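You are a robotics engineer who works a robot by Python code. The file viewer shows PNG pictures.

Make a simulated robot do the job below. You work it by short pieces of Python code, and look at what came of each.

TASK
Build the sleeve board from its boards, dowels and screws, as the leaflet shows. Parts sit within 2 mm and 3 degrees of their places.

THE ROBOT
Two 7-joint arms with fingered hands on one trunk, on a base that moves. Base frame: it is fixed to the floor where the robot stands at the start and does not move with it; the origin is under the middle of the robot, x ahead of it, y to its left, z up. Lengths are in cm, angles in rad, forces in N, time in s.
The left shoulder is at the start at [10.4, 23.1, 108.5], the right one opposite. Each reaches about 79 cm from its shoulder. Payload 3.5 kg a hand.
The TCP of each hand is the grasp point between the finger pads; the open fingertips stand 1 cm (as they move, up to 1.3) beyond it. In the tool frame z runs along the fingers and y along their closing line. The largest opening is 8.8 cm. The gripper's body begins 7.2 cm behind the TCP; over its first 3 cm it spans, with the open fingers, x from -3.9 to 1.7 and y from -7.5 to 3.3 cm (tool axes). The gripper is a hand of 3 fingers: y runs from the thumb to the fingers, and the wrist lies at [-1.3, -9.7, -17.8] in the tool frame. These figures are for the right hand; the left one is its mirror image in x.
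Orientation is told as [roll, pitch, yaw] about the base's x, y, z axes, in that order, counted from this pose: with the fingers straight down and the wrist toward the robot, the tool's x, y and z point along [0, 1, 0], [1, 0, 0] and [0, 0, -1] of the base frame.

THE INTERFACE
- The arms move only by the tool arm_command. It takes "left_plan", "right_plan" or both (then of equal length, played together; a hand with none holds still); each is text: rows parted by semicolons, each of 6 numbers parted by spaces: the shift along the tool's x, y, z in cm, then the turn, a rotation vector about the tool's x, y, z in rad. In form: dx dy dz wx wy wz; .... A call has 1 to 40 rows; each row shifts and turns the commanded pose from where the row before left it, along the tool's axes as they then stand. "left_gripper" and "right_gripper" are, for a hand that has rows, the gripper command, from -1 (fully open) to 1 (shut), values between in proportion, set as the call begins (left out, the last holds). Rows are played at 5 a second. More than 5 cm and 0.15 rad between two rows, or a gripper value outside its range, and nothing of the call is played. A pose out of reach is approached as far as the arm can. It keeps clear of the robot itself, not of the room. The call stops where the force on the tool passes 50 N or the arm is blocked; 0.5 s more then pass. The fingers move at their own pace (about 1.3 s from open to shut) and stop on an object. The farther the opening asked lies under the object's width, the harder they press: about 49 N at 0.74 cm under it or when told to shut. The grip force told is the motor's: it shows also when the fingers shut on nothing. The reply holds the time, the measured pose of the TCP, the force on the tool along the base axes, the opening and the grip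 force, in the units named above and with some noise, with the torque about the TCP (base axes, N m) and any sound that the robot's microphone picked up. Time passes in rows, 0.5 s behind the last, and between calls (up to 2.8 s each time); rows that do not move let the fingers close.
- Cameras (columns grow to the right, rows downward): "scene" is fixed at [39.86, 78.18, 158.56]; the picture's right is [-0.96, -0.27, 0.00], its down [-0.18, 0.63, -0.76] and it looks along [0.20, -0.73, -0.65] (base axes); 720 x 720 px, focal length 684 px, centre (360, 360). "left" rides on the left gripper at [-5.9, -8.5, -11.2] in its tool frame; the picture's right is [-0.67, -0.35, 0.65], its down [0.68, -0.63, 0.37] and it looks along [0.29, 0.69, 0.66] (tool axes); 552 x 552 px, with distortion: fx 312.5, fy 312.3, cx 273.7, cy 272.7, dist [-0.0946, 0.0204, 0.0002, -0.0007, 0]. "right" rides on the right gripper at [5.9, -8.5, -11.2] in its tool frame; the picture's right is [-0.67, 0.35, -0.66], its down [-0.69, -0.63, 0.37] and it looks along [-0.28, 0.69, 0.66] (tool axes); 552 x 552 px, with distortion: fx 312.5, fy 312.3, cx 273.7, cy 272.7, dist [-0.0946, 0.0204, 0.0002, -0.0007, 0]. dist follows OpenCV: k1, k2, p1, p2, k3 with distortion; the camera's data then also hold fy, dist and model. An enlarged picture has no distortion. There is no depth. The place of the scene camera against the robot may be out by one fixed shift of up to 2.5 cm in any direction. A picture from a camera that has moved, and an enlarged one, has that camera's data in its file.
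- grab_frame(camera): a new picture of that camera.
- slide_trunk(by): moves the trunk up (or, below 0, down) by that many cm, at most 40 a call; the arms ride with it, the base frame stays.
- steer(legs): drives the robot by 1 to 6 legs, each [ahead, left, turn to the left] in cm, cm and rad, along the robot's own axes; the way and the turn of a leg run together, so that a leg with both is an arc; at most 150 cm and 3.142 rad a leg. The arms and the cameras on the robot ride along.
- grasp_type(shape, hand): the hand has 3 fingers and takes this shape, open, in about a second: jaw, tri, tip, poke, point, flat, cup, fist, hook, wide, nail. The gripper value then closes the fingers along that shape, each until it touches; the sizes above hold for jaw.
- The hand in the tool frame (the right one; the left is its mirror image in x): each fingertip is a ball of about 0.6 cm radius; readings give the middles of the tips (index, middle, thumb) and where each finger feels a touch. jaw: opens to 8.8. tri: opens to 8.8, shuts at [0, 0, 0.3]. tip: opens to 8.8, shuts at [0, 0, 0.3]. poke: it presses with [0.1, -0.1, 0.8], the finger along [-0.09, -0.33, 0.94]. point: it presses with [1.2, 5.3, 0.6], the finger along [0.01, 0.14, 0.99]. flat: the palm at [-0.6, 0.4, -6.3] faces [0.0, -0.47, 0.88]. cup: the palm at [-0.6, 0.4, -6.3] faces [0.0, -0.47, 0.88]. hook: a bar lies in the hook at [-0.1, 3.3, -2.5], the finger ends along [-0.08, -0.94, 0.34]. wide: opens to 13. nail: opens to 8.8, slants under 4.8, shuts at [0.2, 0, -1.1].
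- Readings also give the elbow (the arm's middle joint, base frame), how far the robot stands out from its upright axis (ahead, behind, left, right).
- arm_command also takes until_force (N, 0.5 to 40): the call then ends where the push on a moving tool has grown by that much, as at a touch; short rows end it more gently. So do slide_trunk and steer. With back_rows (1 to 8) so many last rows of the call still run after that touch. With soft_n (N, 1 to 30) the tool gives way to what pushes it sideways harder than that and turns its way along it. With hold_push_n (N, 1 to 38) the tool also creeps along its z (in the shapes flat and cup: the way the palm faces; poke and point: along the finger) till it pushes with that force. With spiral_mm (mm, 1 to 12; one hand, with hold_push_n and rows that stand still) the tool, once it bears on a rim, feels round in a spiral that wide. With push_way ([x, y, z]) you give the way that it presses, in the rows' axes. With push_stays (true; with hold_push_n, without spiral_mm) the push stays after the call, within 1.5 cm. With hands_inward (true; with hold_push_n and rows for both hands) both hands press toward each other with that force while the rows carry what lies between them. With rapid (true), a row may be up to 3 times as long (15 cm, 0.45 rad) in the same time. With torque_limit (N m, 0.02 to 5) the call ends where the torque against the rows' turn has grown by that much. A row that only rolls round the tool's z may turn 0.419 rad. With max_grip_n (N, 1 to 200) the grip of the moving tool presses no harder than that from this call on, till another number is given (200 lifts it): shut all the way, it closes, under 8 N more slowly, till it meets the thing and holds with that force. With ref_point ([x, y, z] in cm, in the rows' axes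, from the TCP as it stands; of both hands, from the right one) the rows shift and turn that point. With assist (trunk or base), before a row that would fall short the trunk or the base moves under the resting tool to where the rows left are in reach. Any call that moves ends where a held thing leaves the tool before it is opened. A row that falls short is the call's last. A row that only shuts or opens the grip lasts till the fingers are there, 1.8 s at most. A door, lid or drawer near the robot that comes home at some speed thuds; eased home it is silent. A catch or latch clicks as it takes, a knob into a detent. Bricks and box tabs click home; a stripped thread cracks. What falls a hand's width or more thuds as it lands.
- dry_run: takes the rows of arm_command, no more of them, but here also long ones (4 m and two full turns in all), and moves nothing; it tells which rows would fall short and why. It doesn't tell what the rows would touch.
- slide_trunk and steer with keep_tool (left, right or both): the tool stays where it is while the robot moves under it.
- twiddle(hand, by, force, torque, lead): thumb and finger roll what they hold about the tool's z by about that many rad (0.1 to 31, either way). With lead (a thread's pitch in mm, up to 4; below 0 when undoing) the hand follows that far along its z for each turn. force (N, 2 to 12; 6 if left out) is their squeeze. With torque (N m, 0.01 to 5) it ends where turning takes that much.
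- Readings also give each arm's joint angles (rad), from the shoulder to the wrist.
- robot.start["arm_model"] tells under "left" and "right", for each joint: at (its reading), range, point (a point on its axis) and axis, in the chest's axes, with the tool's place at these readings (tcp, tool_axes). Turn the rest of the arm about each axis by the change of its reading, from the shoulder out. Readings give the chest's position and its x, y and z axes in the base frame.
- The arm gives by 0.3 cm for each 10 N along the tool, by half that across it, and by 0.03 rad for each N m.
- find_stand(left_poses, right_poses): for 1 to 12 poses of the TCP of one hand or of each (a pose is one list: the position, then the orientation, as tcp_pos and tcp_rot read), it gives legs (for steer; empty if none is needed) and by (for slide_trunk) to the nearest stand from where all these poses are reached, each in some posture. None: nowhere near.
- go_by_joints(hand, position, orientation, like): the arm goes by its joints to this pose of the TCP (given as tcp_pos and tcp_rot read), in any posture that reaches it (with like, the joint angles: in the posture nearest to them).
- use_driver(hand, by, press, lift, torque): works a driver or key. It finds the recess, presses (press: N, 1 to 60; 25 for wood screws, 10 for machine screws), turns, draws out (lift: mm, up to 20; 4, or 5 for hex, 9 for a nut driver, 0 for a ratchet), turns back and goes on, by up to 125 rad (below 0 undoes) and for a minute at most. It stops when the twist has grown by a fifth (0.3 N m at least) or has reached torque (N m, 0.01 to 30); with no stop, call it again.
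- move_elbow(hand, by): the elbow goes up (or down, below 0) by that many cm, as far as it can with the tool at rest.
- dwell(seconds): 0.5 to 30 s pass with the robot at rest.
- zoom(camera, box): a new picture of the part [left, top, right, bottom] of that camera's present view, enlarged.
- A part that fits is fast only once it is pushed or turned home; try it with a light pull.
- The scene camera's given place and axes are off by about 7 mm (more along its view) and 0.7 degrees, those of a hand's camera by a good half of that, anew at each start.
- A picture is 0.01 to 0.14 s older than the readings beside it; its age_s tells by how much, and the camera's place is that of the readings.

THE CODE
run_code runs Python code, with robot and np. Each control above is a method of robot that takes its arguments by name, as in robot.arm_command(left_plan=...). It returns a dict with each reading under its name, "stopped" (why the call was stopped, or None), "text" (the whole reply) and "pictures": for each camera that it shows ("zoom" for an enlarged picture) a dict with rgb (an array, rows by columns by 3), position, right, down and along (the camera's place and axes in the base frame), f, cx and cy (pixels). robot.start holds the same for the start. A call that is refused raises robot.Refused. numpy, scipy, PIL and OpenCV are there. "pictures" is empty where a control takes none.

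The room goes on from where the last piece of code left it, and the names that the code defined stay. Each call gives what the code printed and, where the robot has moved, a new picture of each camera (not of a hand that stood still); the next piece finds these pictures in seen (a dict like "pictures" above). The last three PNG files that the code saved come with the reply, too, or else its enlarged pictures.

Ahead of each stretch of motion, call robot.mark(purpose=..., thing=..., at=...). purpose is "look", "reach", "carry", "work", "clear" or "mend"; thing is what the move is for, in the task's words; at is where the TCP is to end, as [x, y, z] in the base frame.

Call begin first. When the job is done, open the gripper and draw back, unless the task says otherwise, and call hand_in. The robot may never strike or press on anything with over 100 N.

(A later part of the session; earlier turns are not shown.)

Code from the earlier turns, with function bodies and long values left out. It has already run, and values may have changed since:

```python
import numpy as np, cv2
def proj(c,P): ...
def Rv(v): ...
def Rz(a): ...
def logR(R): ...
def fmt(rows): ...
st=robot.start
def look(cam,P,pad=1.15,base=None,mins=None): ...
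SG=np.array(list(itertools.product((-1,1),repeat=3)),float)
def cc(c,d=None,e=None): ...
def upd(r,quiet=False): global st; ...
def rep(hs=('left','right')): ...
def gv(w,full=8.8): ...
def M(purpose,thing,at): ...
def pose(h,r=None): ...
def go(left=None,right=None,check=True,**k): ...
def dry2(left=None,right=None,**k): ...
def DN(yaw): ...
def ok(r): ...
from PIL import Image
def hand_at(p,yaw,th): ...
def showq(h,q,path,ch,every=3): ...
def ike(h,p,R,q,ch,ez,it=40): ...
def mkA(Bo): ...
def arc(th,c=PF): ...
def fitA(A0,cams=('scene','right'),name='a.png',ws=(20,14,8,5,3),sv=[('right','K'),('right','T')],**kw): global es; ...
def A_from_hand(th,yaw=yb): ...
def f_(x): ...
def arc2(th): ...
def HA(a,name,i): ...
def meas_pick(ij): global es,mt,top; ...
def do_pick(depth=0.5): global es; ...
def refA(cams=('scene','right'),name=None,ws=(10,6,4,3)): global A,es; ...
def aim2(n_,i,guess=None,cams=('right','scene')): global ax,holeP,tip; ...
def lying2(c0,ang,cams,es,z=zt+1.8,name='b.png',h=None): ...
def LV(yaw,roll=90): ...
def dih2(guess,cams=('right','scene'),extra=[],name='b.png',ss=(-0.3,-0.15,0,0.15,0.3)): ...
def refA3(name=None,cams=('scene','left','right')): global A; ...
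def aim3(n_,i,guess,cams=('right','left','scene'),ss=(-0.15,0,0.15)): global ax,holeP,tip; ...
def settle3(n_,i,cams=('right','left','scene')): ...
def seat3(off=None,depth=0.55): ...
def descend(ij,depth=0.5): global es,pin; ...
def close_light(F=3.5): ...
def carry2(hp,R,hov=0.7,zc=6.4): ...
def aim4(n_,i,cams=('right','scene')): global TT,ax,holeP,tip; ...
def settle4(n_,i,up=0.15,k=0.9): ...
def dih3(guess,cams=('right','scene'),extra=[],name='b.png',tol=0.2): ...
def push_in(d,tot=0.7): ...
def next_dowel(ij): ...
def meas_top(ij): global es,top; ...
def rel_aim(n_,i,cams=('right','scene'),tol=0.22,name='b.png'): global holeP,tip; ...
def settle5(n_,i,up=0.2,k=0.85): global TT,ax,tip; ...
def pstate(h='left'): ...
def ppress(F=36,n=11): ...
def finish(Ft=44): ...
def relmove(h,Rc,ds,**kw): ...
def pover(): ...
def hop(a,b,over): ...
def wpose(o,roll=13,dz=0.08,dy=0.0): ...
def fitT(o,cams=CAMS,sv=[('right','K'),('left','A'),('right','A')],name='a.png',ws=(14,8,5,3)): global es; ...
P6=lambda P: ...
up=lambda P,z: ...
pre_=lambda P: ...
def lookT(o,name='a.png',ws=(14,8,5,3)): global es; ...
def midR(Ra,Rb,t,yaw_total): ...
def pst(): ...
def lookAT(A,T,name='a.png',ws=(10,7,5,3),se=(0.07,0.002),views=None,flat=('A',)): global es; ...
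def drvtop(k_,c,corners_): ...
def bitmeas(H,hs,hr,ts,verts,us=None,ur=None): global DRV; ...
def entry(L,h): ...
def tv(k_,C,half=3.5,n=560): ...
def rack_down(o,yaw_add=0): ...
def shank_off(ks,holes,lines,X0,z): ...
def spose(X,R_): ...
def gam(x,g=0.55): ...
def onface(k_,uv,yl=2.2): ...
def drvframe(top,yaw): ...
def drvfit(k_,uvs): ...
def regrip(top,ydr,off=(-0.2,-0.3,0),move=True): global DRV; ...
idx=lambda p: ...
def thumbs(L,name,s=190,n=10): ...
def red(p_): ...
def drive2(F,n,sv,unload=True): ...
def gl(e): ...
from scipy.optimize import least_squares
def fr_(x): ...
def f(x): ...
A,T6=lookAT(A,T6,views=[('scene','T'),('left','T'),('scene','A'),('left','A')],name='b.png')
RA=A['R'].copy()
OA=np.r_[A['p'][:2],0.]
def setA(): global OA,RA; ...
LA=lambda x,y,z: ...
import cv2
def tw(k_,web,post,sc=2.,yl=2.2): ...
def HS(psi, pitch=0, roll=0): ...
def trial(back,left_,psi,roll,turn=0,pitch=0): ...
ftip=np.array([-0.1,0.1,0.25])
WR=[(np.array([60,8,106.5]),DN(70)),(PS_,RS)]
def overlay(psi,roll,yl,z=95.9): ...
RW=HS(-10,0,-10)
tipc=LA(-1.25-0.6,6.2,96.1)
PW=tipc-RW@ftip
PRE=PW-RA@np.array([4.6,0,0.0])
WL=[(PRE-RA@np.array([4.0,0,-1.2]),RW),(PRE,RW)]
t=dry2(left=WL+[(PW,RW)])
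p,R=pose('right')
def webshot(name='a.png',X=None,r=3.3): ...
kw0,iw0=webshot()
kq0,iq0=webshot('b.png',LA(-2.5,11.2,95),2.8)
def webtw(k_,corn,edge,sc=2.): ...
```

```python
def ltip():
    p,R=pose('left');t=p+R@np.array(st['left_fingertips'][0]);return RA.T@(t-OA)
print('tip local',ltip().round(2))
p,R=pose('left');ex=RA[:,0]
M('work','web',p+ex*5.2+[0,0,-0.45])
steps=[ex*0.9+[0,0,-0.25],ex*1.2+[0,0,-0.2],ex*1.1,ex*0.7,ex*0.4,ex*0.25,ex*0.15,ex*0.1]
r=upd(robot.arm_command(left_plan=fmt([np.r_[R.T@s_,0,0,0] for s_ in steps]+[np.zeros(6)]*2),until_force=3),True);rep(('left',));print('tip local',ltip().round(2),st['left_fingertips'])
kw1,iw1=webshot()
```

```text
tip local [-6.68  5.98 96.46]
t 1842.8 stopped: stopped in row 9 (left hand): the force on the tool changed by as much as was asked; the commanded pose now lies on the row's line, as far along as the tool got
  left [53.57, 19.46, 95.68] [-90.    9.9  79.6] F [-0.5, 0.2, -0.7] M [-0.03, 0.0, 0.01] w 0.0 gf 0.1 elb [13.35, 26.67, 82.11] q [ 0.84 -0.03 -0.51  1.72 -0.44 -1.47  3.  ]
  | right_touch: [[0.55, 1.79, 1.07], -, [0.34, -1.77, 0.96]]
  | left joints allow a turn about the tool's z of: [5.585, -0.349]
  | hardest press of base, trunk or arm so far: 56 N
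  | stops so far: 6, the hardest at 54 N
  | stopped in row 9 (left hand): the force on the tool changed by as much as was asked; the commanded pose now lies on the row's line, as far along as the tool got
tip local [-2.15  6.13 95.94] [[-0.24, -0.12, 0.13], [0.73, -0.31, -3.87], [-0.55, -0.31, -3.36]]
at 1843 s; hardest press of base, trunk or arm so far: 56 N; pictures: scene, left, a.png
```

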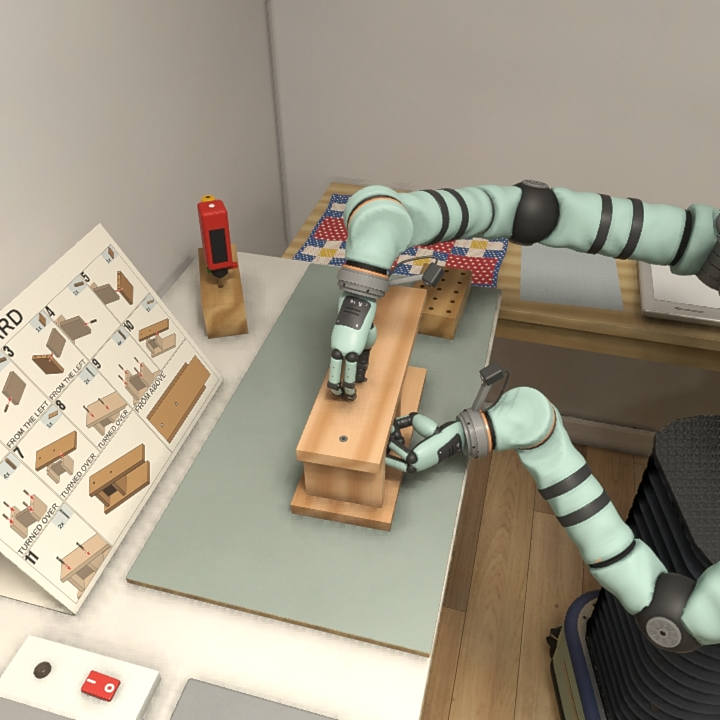

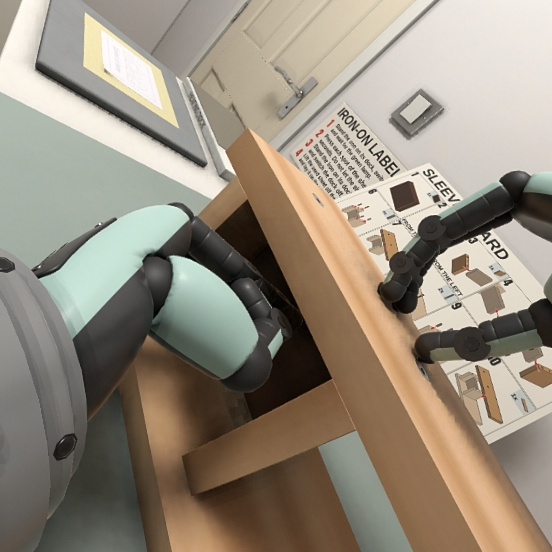

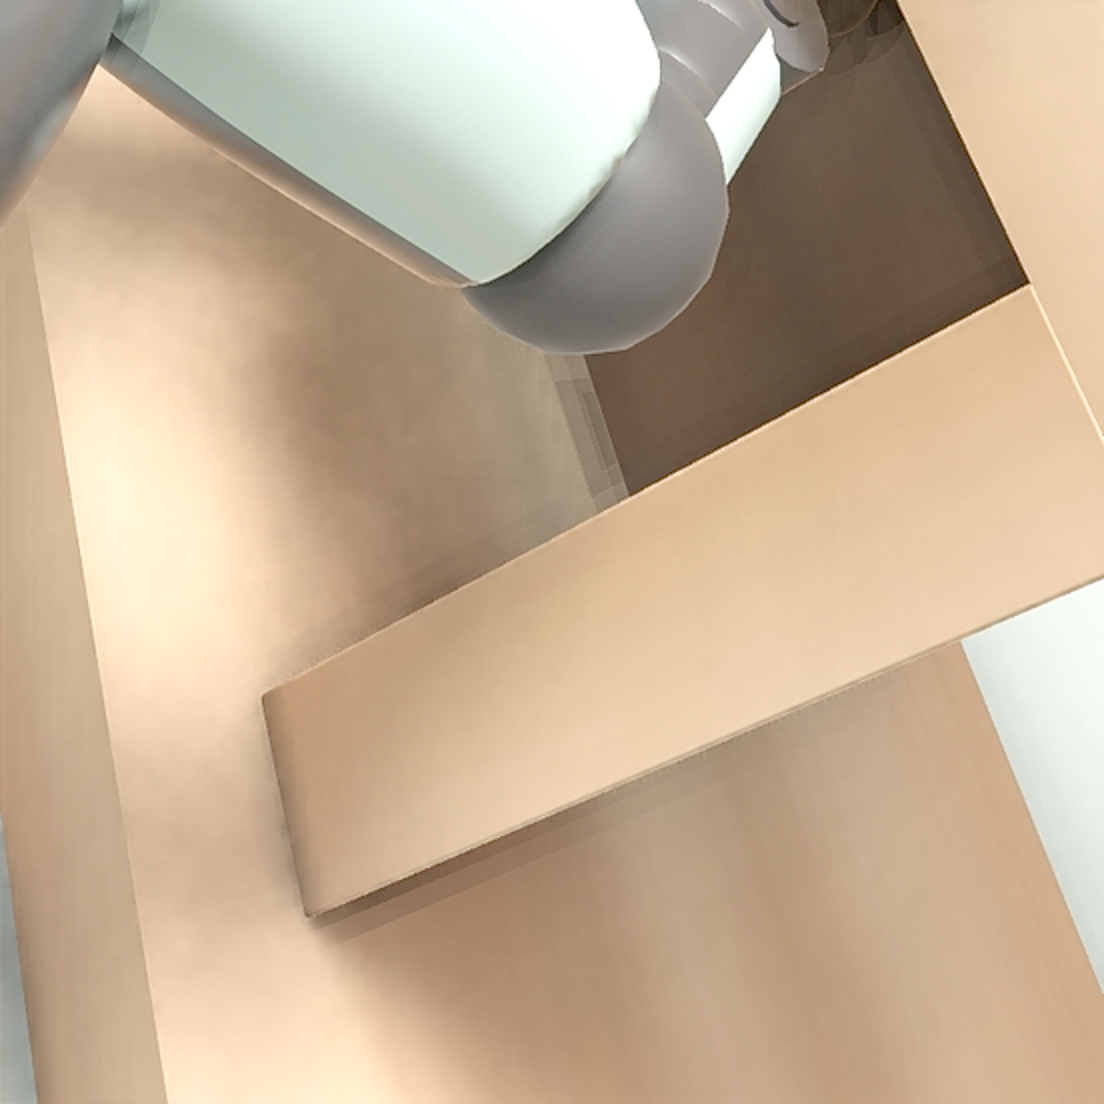

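```python
webtw(kw1,[(261,697),(305,915),(1030,285)],[(584,356),(629,495)])
def webauto(k_,img,show=None):
    # sub-pixel dark edge of the web's lower border, between y local 2.9 and 4.0
    g=cv2.GaussianBlur(img.astype(np.float32).sum(2),(0,0),0.8);from scipy.ndimage import map_coordinates
    pts=[]
    for y_ in np.linspace(2.9,4.0,7):
        th=np.radians(np.linspace(-12,14,131));X=np.array([LA(-0.9*np.cos(t)+3.5*np.sin(t),y_,93.475-3.5*np.cos(t)-0.9*np.sin(t)) for t in th]);U=proj(k_,X)
        v=map_coordinates(g,[U[:,1],U[:,0]],order=1);dv=np.gradient(v);i=np.argmin(dv);pts.append((U[i]+0.25)*2)
    return np.array(pts)
e_=webauto(kw1,iw1);print(e_.round(1));webtw(kw1,[(261,697),(305,915),(1030,285)],e_)
e_=webauto(kw0,iw0);print(e_.round(1));webtw(kw0,[(277,693),(339,901),(1068,285)],e_)
```

```text
fit [-0.03  0.32  0.06] [ 0.13  0.   -0.06] res [-0.2 -1.3  0.4  1.1 -0.2  0.1] twist(top near +),y [[10.13, 4.49], [10.14, 2.84]]
[[626.8 488.4]
 [621.6 472.3]
 [615.8 456.5]
 [611.3 440.6]
 [605.6 425.1]
 [601.3 409.5]
 [595.7 394.2]]
fit [-0.03  0.32  0.06] [ 0.13  0.   -0.06] res [-0.2 -1.3  0.4  1.1 -0.2  0.1] twist(top near +),y [[10.1, 2.91], [10.11, 3.1], [9.91, 3.28], [10.11, 3.47], [9.92, 3.65], [10.12, 3.84], [9.92, 4.02]]
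[[587.8 506.6]
 [581.4 490.3]
 [575.2 474.1]
 [568.9 458. ]
 [561.8 442.2]
 [556.1 426.2]
 [550.  410.5]]
fit [-0.04 -0.01 -0.01] [ 0.02  0.04 -0.12] res [-0.1 -0.2  0.1  0.1  0.   0. ] twist(top near +),y [[9.18, 2.88], [9.18, 3.07], [9.18, 3.25], [9.19, 3.44], [8.82, 3.63], [9.01, 3.81], [9.01, 4.0]]
at 1843 s; hardest press of base, trunk or arm so far: 56 N; pictures: none, as the robot has not moved
```

```python
def corners_auto(k_,img,prev,kprev):
    # carry the three post corners over from the previous picture by local template match
    return None
def wpush(d,n=3):
    p,R=pose('left')
    r=upd(robot.arm_command(left_plan=fmt([np.r_[R.T@(ex*d/n),0,0,0]]*n+[np.zeros(6)]*2),until_force=12),True)
    print(st['clock'],r['stopped'],'L',st['left_tcp_pos'],'F',st['left_contact_force'],'tip',ltip().round(2),st['left_fingertips'][0],st.get('left_touch'),'| R',st['right_tcp_pos'],st['right_contact_force'])
wpush(0.3)
kw2,iw2=webshot()
```

```text
1844.0 None L [53.56, 19.49, 95.69] F [-5.0, -0.7, -0.2] tip [-2.15  6.16 95.95] [-0.24, -0.12, 0.13] [[-0.36, 0.21, 0.87], None, None] | R [56.65, 17.01, 100.67] [1.4, 1.8, 12.2]
at 1844 s; hardest press of base, trunk or arm so far: 56 N; pictures: scene, a.png
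```

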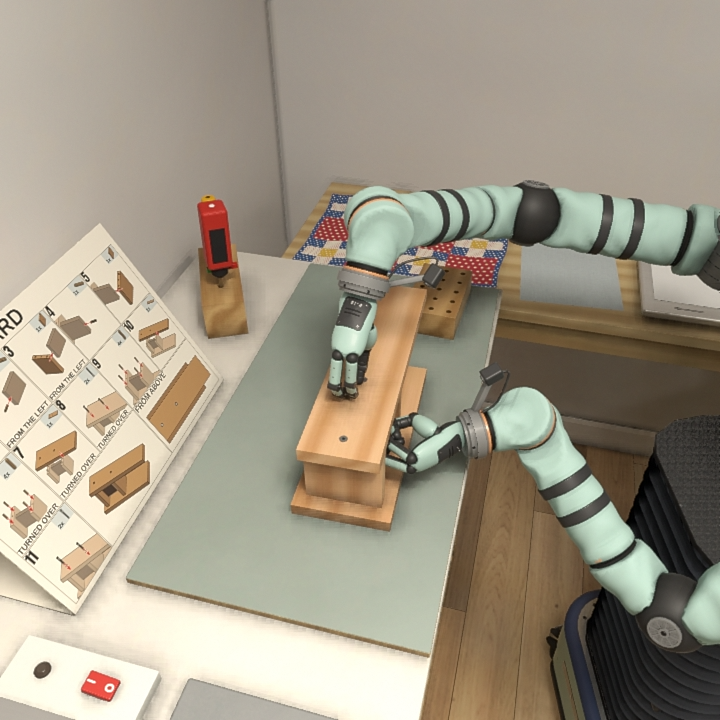

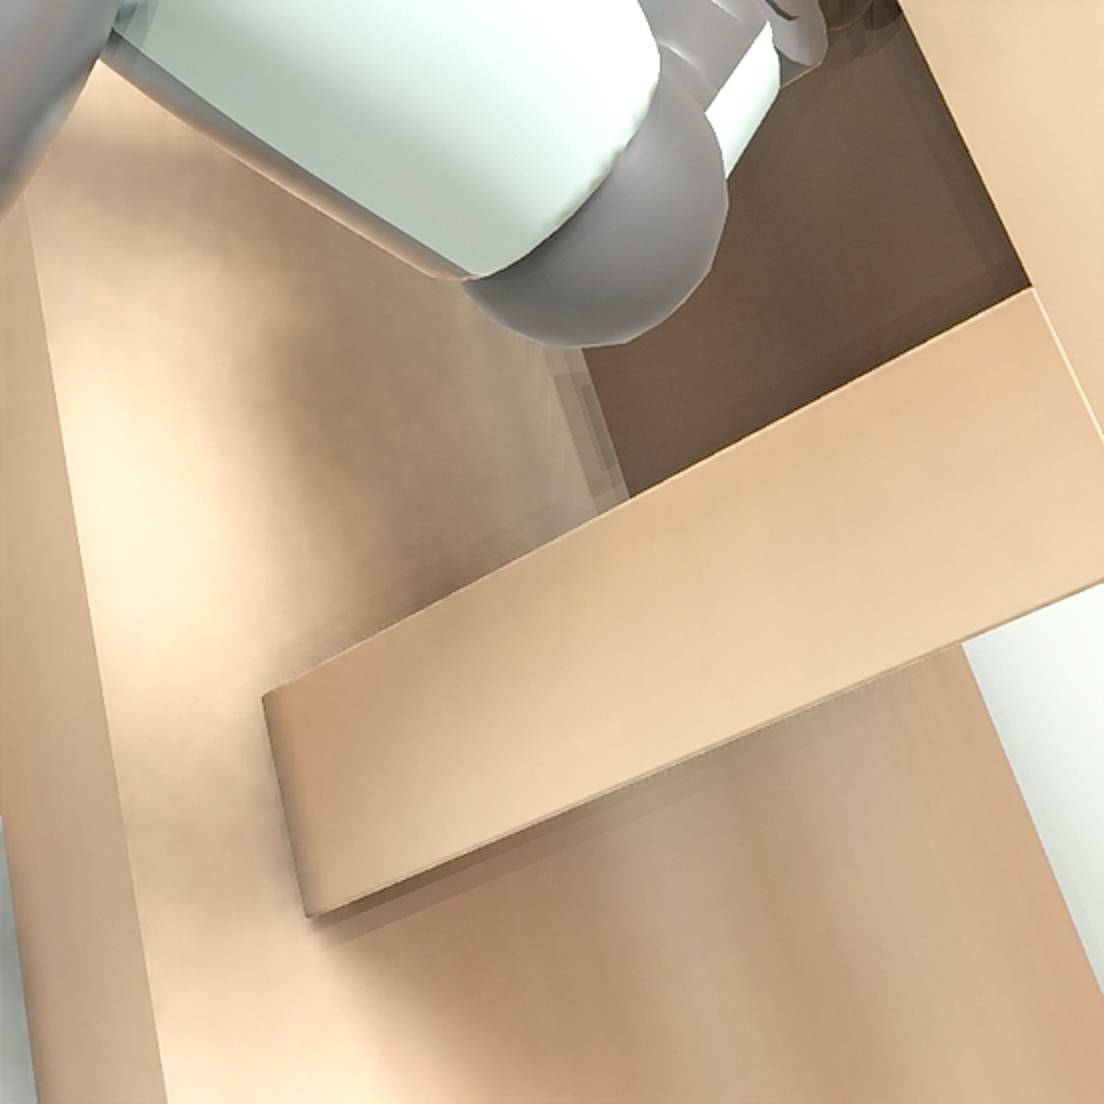

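```python
C1=np.array([(261,697),(305,915),(1030,285)],float)
def track(img,ref=iw1,C=C1):
    a=cv2.resize(ref,(1104,1104),interpolation=cv2.INTER_CUBIC).astype(np.float32).sum(2);b=cv2.resize(img,(1104,1104),interpolation=cv2.INTER_CUBIC).astype(np.float32).sum(2);out=[]
    for u,v in C.astype(int):
        T_=a[v-22:v+23,u-22:u+23];S=b[v-62:v+63,u-62:u+63];m=cv2.matchTemplate(S,T_,cv2.TM_CCOEFF_NORMED);j,i=np.unravel_index(m.argmax(),m.shape)
        sub=lambda l,c,r:0.5*(l-r)/(l-2*c+r)
        out.append((u+i-40+sub(*m[j,i-1:i+2]),v+j-40+sub(*m[j-1:j+2,i])))
    return out
def wmeas():
    k_,im_=webshot();return webtw(k_,track(im_),webauto(k_,im_))
print(webtw(kw2,track(iw2),webauto(kw2,iw2)))
wpush(0.2,2);print(wmeas())
```

```text
fit [-0.01  0.32  0.08] [ 0.14 -0.02 -0.06] res [-0.2 -1.3  0.4  1.1 -0.2  0.1] twist(top near +),y [[9.91, 2.93], [10.12, 3.12], [9.92, 3.3], [10.33, 3.48], [10.13, 3.67], [9.93, 3.85], [10.14, 4.04]]
10.069255780484676
1845.3 None L [53.81, 19.49, 95.71] F [-7.2, -1.7, 1.1] tip [-1.87  6.   95.83] [-0.08, -0.23, 0.2] [[-0.43, 0.19, 0.88], None, None] | R [56.62, 17.0, 100.68] [0.3, 2.1, 11.9]
fit [-0.08  0.34  0.12] [ 0.09 -0.06 -0.07] res [-0.1 -1.4  0.3  1.2 -0.2  0.1] twist(top near +),y [[7.2, 2.97], [7.21, 3.16], [7.03, 3.34], [7.44, 3.53], [7.05, 3.71], [7.26, 3.9], [7.07, 4.08]]
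7.179652436659936
at 1845 s; hardest press of base, trunk or arm so far: 56 N; pictures: scene, a.png
```

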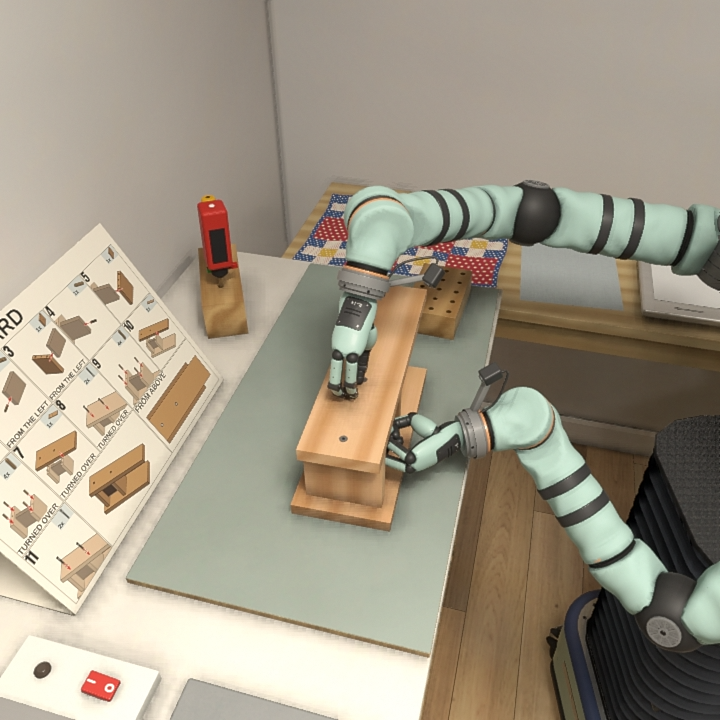

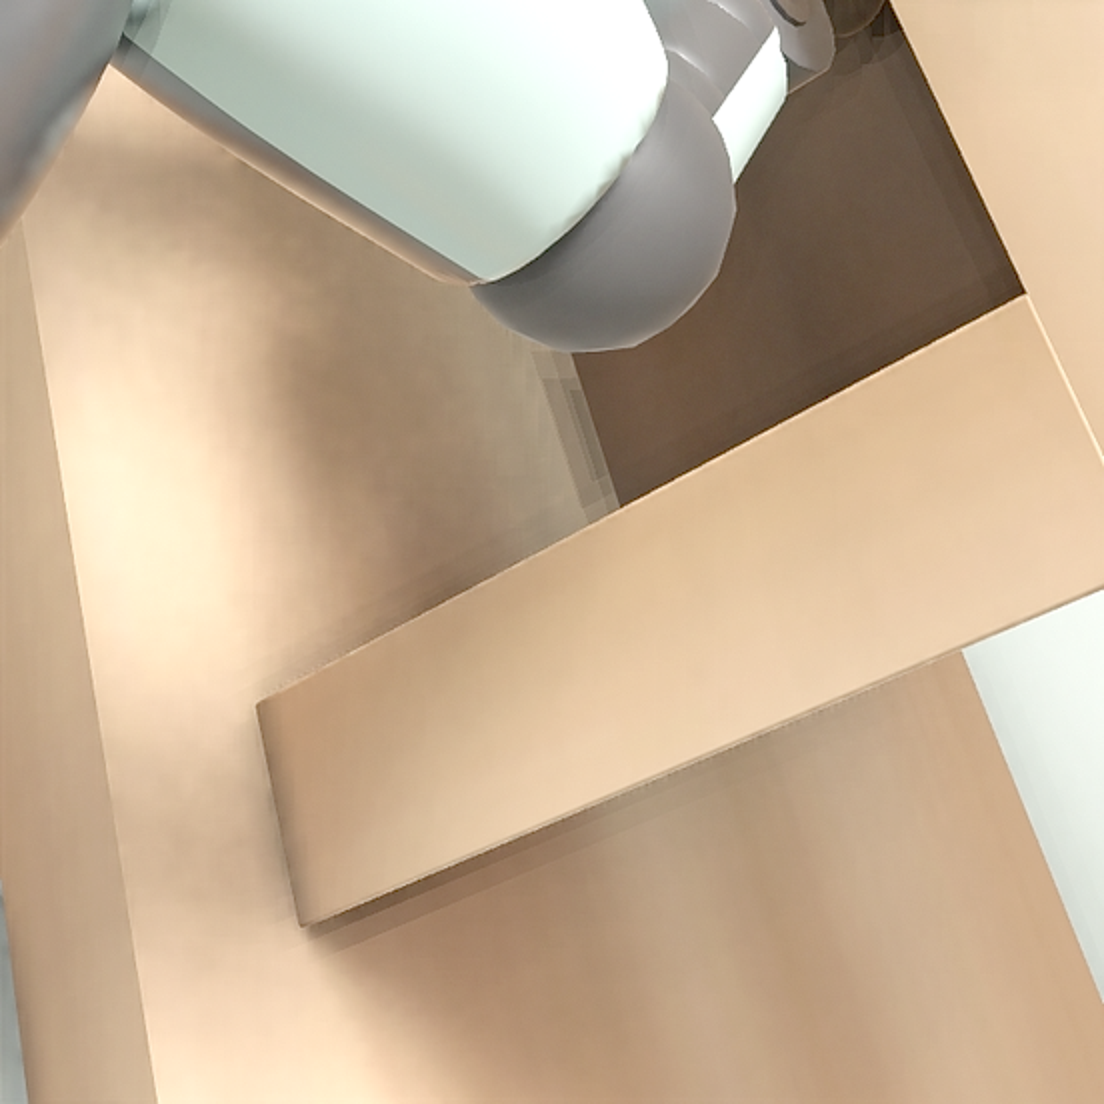

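```python
wpush(0.17,2);print(wmeas())
```

```text
1846.6 None L [53.89, 19.32, 95.92] F [-7.9, -1.5, 2.4] tip [-1.65  6.17 96.11] [-0.21, 0.12, 0.27] [[-0.39, 0.37, 0.89], None, None] | R [56.55, 16.83, 100.86] [0.9, 0.0, 13.4]
fit [0.02 0.29 0.07] [ 0.2  -0.02 -0.13] res [-0.2 -1.3  0.4  1.1 -0.2  0.1] twist(top near +),y [[2.91, 2.95], [2.5, 3.13], [2.92, 3.32], [2.51, 3.5], [2.72, 3.69], [2.93, 3.87], [2.72, 4.06]]
2.7443475076112187
at 1847 s; hardest press of base, trunk or arm so far: 56 N; pictures: scene, a.png
```

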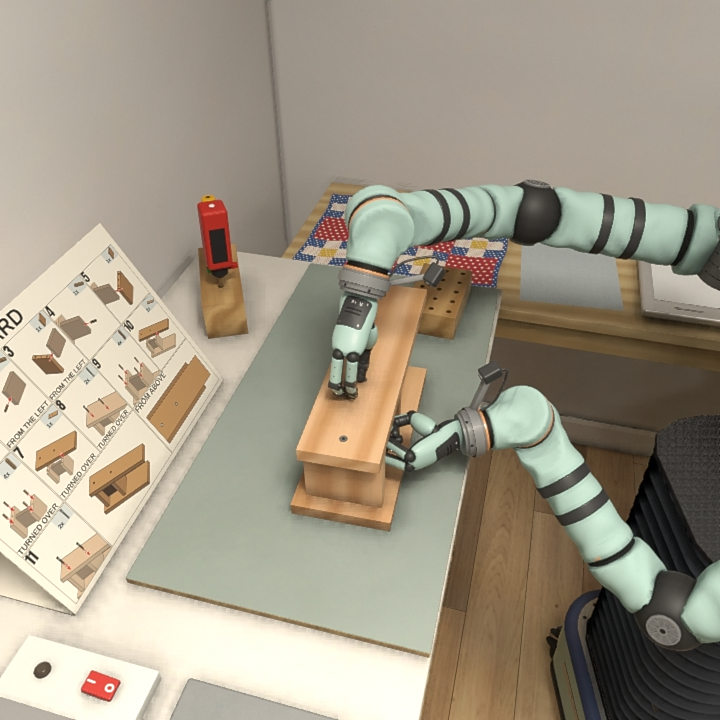

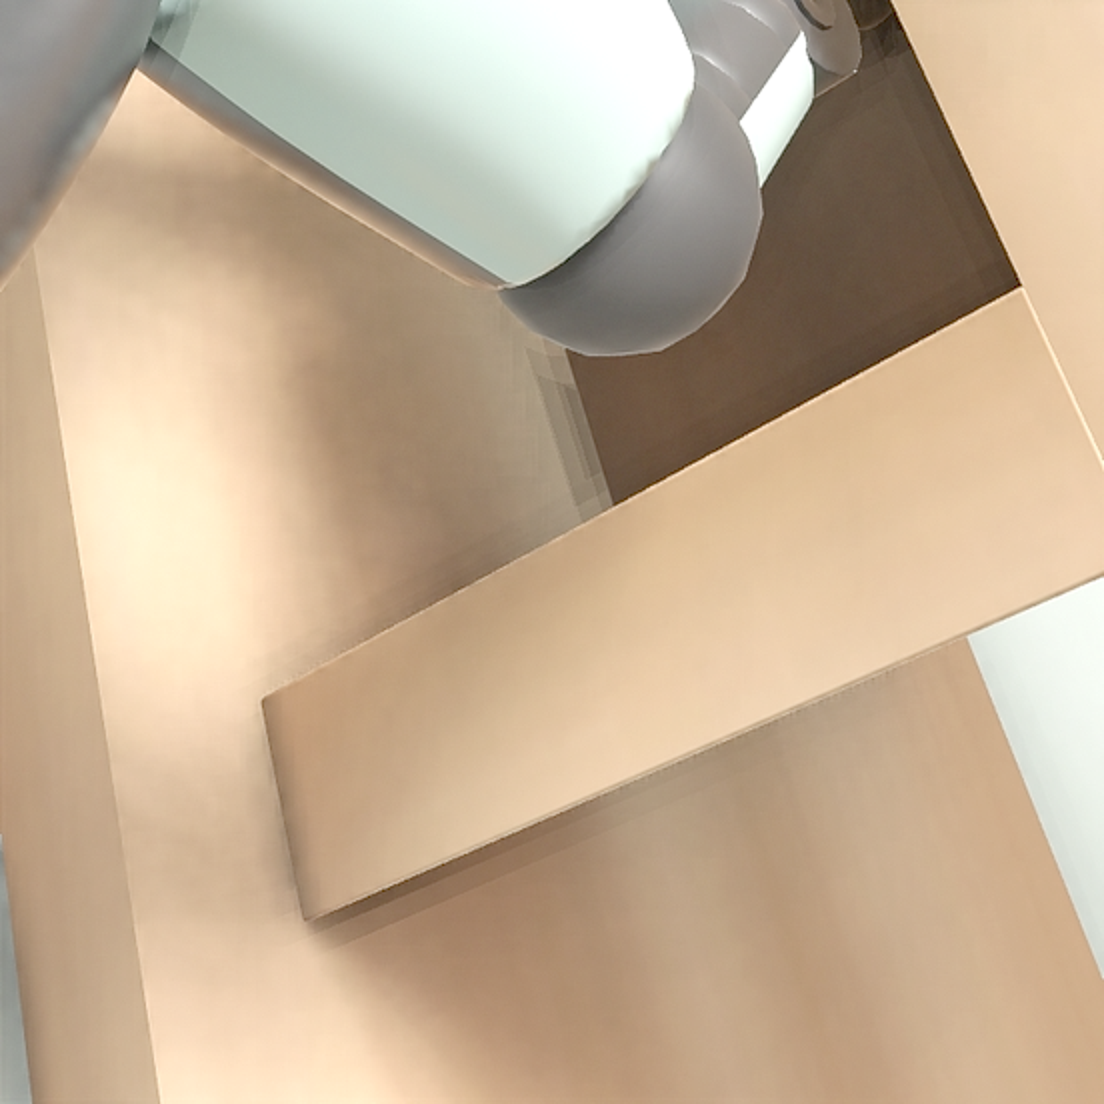

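```python
p,R=pose('left')
tgt=p-ex*5.6+[0,-0.3,0.2]
M('clear','web',tgt)
ok(go(left=[(p-ex*2.5,R),(tgt,R)],v=1.5,still=1))
kw3,iw3=webshot()
kq3,iq3=webshot('b.png',LA(-2.5,11.2,95),2.8)
```

```text
rows 7
t 1849.0 stopped: None
  left [49.0, 19.0, 95.79] [-89.9   9.8  79.6] F [0.8, 0.0, -0.6] M [0.01, -0.02, -0.01] w 0.0 gf 0.0 elb [10.26, 26.73, 80.25] q [ 0.72 -0.03 -0.57  1.9  -0.44 -1.56  2.97]
  | right_touch: [[0.72, 1.42, 1.0], -, [0.01, -1.83, 1.01]]
  | left joints allow a turn about the tool's z of: [5.585, -0.349]
  | hardest press of base, trunk or arm so far: 56 N
  | stops so far: 6, the hardest at 54 N
at 1849 s; hardest press of base, trunk or arm so far: 56 N; pictures: scene, left, a.png, b.png
```

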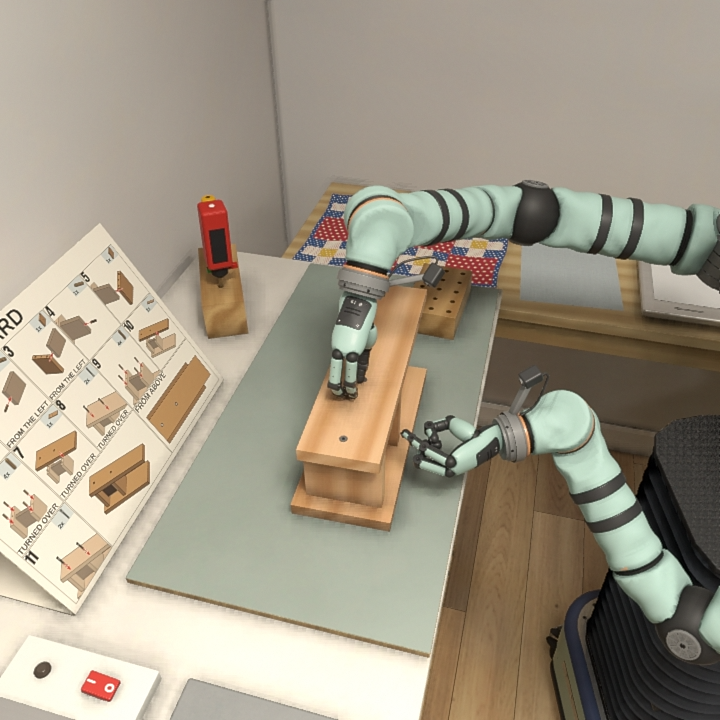

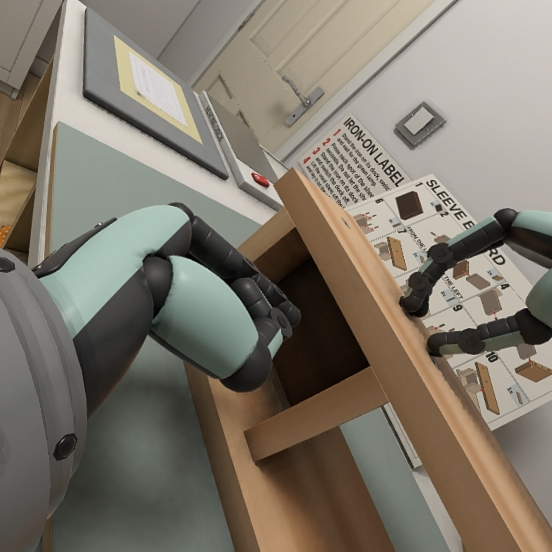

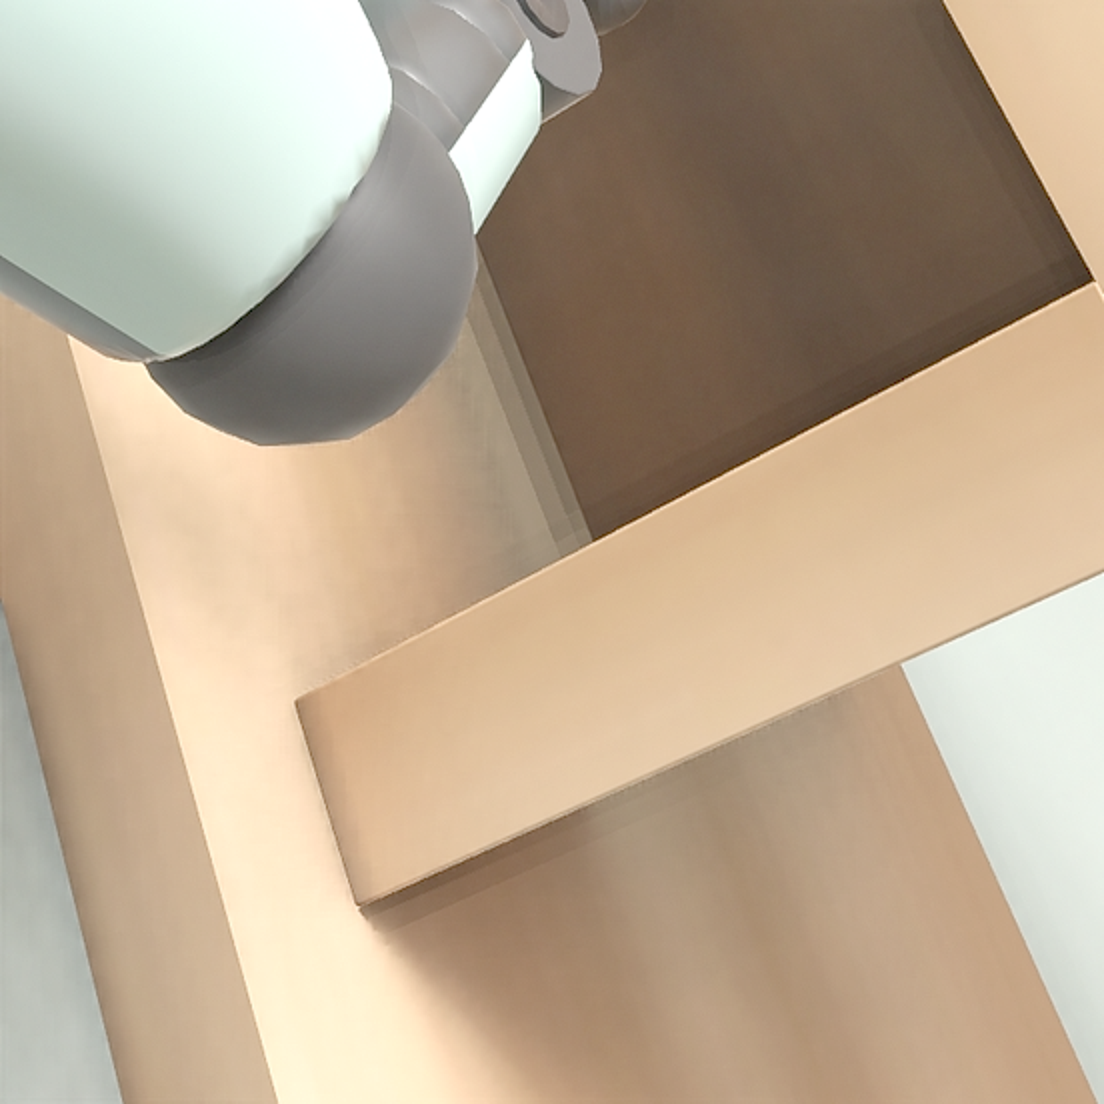

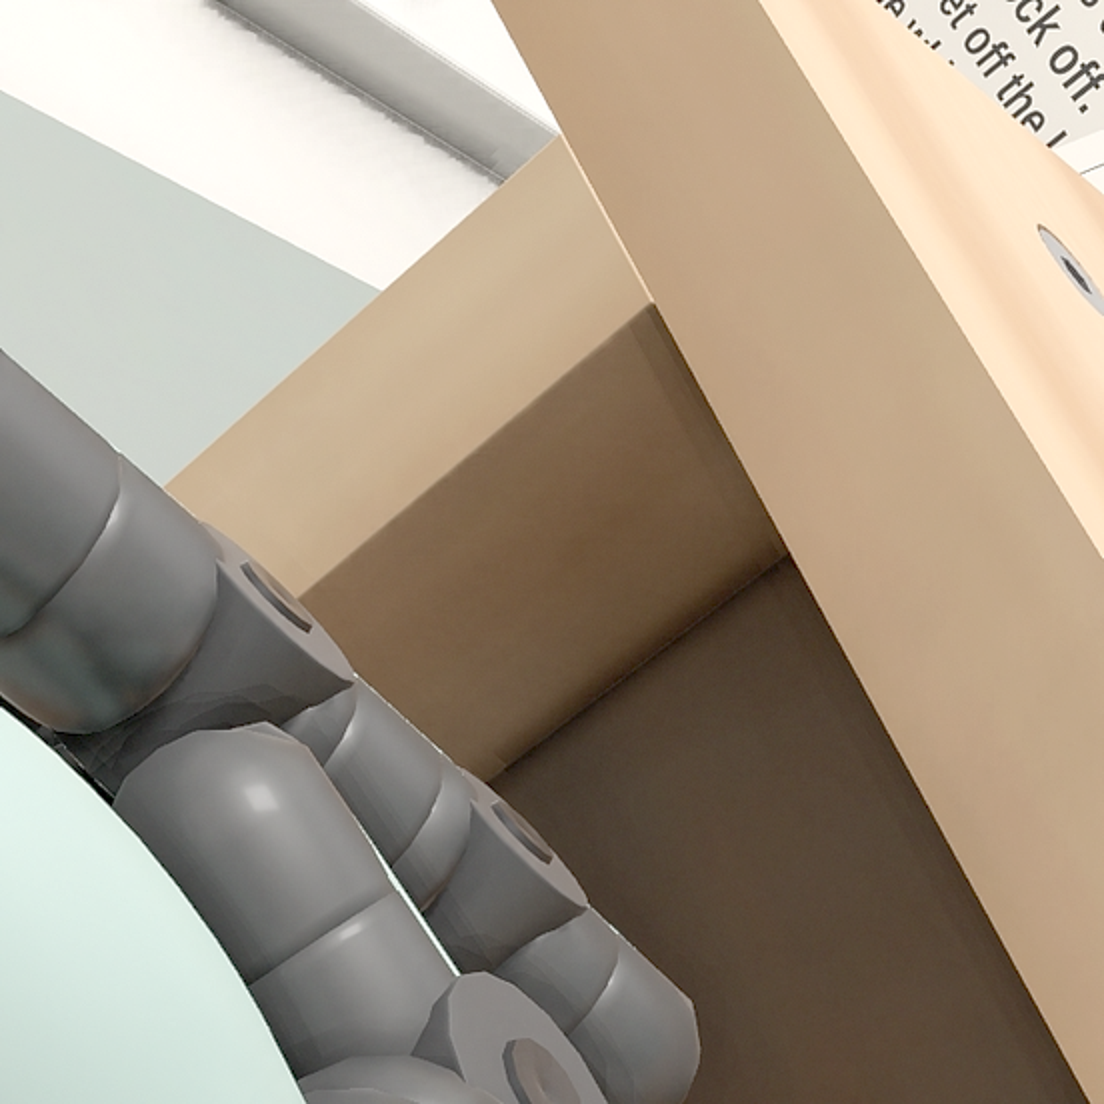

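```python
webtw(kw3,[(295,701),(358,906),(1094,282)],webauto(kw3,iw3))
tw(kq3,[(486,784),(790,554)],[(297,599),(653,302)],yl=11.2)
from scipy.ndimage import map_coordinates
def edge_x(k_,img,x0,zs,yl,w=0.35):
    g=cv2.GaussianBlur(img.astype(np.float32).sum(2),(0,0),1.0);out=[]
    for z in zs:
        xs=np.linspace(x0-w,x0+w,141);v=0
        for dz in (-0.08,-0.04,0,0.04,0.08):
            U=proj(k_,np.array([LA(x,yl,z+dz) for x in xs]));v=v+map_coordinates(g,[U[:,1],U[:,0]],order=1)
        dv=-np.gradient(v);i=dv.argmax();ww=np.clip(dv-0.6*dv[i],0,None);ww[np.abs(xs-xs[i])>0.08]=0;out.append((xs*ww).sum()/ww.sum())
    return np.array(out)
for nm,k_,im_,x0,zs in (('before',kq0,iq0,-1.1,np.linspace(93.6,96.2,12)),('after',kq3,iq3,-0.95,np.linspace(93.2,96.3,12))):
    a=edge_x(k_,im_,x0,zs,11.2);zp=np.linspace(94.8,97.6,12);b=edge_x(k_,im_,-5.12,zp,11.2)
    print(nm,a.round(2),'web %.2f post %.2f'%(np.degrees(np.polyfit(zs,a,1)[0]),np.degrees(np.polyfit(zp,b,1)[0])))
```

```text
fit [-0.07  0.03  0.06] [ 0.19 -0.03 -0.06] res [-0.  -0.6  0.1  0.6 -0.   0. ] twist(top near +),y [[2.06, 2.94], [1.85, 3.12], [2.3, 3.31], [2.09, 3.49], [2.11, 3.67], [2.12, 3.86], [1.69, 4.04]]
web [[-0.65, 92.78], [-0.63, 96.5]] post [[-4.93, 94.19], [-4.92, 97.95]] web 0.3 post 0.0 twist 0.2
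before [-0.99 -1.01 -1.4  -1.24 -1.42 -1.12 -1.17 -1.2  -1.39 -1.41 -1.28 -1.32] web -5.24 post 0.13
after [-0.71 -1.09 -0.69 -1.04 -1.03 -1.01 -1.   -1.03 -1.07 -1.04 -1.03 -0.69] web -1.20 post -0.11
at 1849 s; hardest press of base, trunk or arm so far: 56 N; pictures: none, as the robot has not moved
```

```python
pr,Rr=pose('right');pl,Rl=pose('left')
WR2=[(pr+[0,0,2.5],Rr),(pr+[-1.5,-3,7],Rz(-5)@Rr),(np.array([47,-5,114.]),DN(55))]
WL2=[(pl+[-3,1,1.0],Rl),(np.array([39.5,25,103.]),HS(-18,-5,-20))]
t=dry2(left=WL2);t2=dry2(right=WR2);print(t,t2)
if t.startswith('every row') and t2.startswith('every row'):
    M('clear','sleeve board',WR2[-1][0])
    ok(go(left=WL2,right=WR2,rg=-1,v=2.6,w=0.11))
    r=upd(robot.grasp_type(shape='jaw',hand='left'),True);rep(('left','right'));print(st['left_fingertips'],st['right_fingertips'])
```

```text
every row is in reach
left fingertips at the last pose, as now bent (base frame): [[39.5, 25.1, 103.2], [35.4, 25.7, 102.8], [36.1, 25.9, 103.9]] every row is in reach
right fingertips at the last pose, as now bent (base frame): [[47.5, -3.5, 113.2], [48.6, -4.3, 113.3], [46.3, -6.1, 113.3]]
rows 14
t 1853.0 stopped: None
  left [39.35, 25.12, 103.0] [-84.7  19.7  73.7] F [-0.8, -0.4, -1.2] M [0.01, 0.01, 0.01] w 0.0 gf 0.0 elb [10.22, 27.53, 80.21] q [ 0.72 -0.02 -0.34  2.47  0.22 -2.1   2.77]
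  right [47.3, -4.98, 113.68] [ 0.   0.7 55.1] F [0.2, -0.5, 0.1] M [0.01, 0.0, 0.02] w 8.77 gf 0.1 elb [30.71, -35.37, 117.26] q [ 1.84  1.42 -0.87  1.77 -1.82  1.73  2.82]
  | left joints allow a turn about the tool's z of: [4.538, -0.175]
  | right joints allow a turn about the tool's z of: [0.175, -1.745]
  | hardest press of base, trunk or arm so far: 56 N
  | stops so far: 6, the hardest at 54 N
t 1853.9 stopped: None
  left [39.36, 25.12, 103.0] [-84.7  19.7  73.7] F [-0.5, 0.1, 0.4] M [0.0, 0.0, 0.0] w 8.09 gf 0.0 elb [10.22, 27.53, 80.21] q [ 0.72 -0.02 -0.34  2.46  0.22 -2.1   2.77]
  right [47.3, -4.98, 113.67] [ 0.   0.7 55.1] F [-1.2, 0.9, 0.0] M [0.02, 0.02, 0.01] w 8.77 gf 0.0 elb [30.71, -35.37, 117.26] q [ 1.84  1.42 -0.87  1.77 -1.82  1.73  2.82]
  | hardest press of base, trunk or arm so far: 56 N
  | stops so far: 6, the hardest at 54 N
[[-0.54, 4.33, 0.43], [0.87, 4.57, 0.36], [0.05, -4.82, 0.17]] [[0.5, 5.06, 0.2], [-0.85, 5.02, 0.42], [-0.07, -5.0, 0.12]]
at 1854 s; hardest press of base, trunk or arm so far: 56 N; pictures: scene, right, left
```

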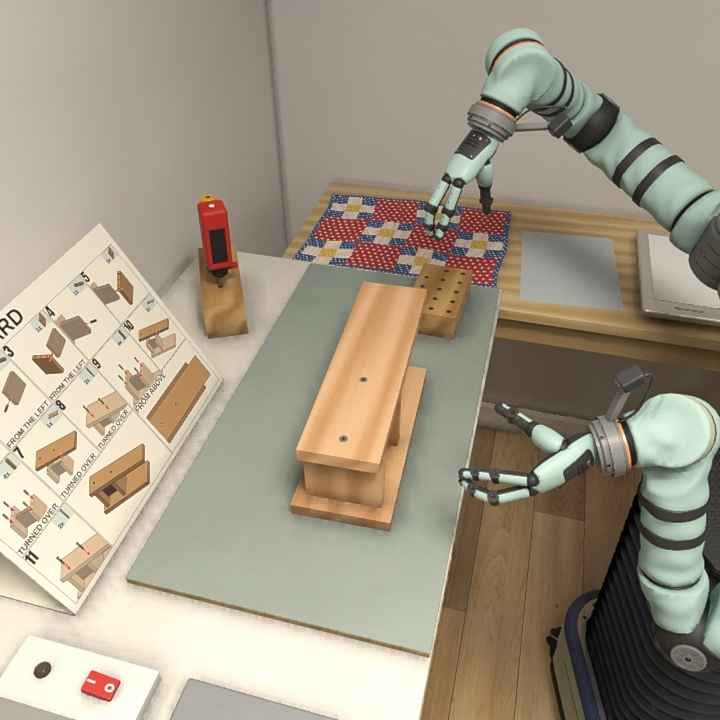

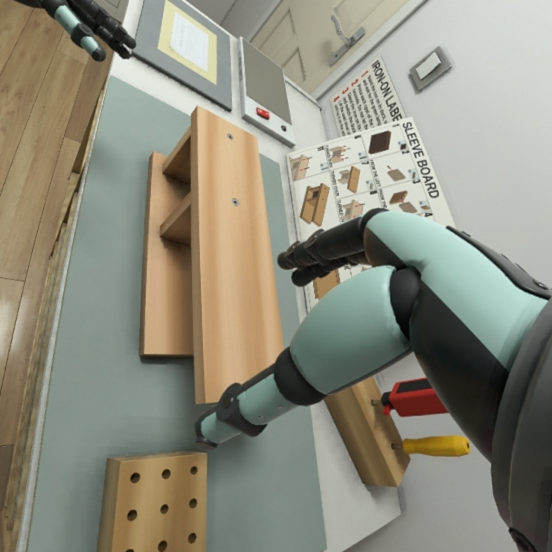

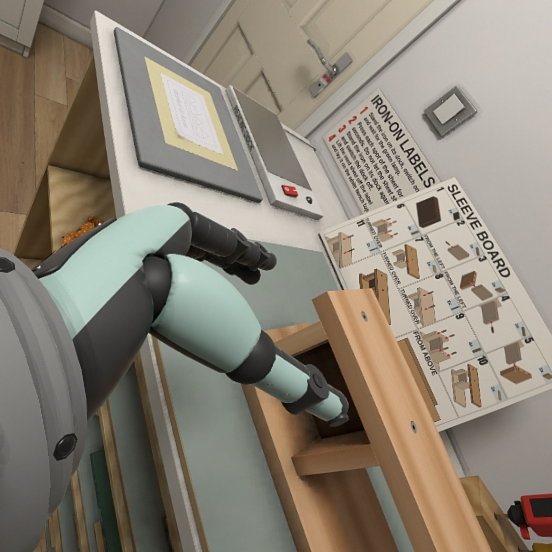

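```python
A,T6=lookAT(A,T6,name='b.png');setA()
print('T in base frame of the piece',(RA.T@(T6['p']-OA)).round(3),'T tilt',np.degrees(logR(RA.T@T6['R'])).round(2))
s0=robot.start['pictures']['scene']['rgb'];s1=robot.grab_frame(camera='scene')['pictures']['scene']['rgb']
Image.fromarray(np.hstack([s0,s1])).save('a.png')
z=robot.zoom(camera='left',box=[315,170,560,440] if False else [300,175,552,427])['pictures']['zoom']['rgb']
Image.fromarray(z).resize((1104,1104),Image.BICUBIC).rotate(65,resample=Image.BICUBIC).save('c.png')
```

```text
T [56.181 10.316 98.838] d [ 0.01  -0.016 -0.013] drot [-0.01  0.04 -0.01] sd [0.012 0.02  0.019] [0.05 0.14 0.04]
A [56.069 13.314 88.058] d [ 0.012 -0.004  0.   ] drot [-0.    0.    0.03] sd [0.008 0.01  1.   ] [5.73 5.73 0.04]
 e left [ 0.003 -0.032  0.016] [ 0.3  0.1 -2.1]
 e right [ 0.062 -0.006  0.025] [-0.2  1.2 -1.2]
  [('s:T', 8, 0.08), ('l:T', 5, 0.02), ('r:T', 4, 0.19), ('s:A', 18, 0.16), ('l:A', 12, 0.19), ('r:A', 10, 0.16)]
A [56.069 13.314 88.058] 2.18 T [56.181 10.316 98.838] [-0.07 -0.01  2.16] t 1853.9
T in base frame of the piece [-0.003 -3.001 98.838] T tilt [-0.07 -0.01 -0.01]
at 1854 s; hardest press of base, trunk or arm so far: 56 N; pictures: b.png, a.png, c.png
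```

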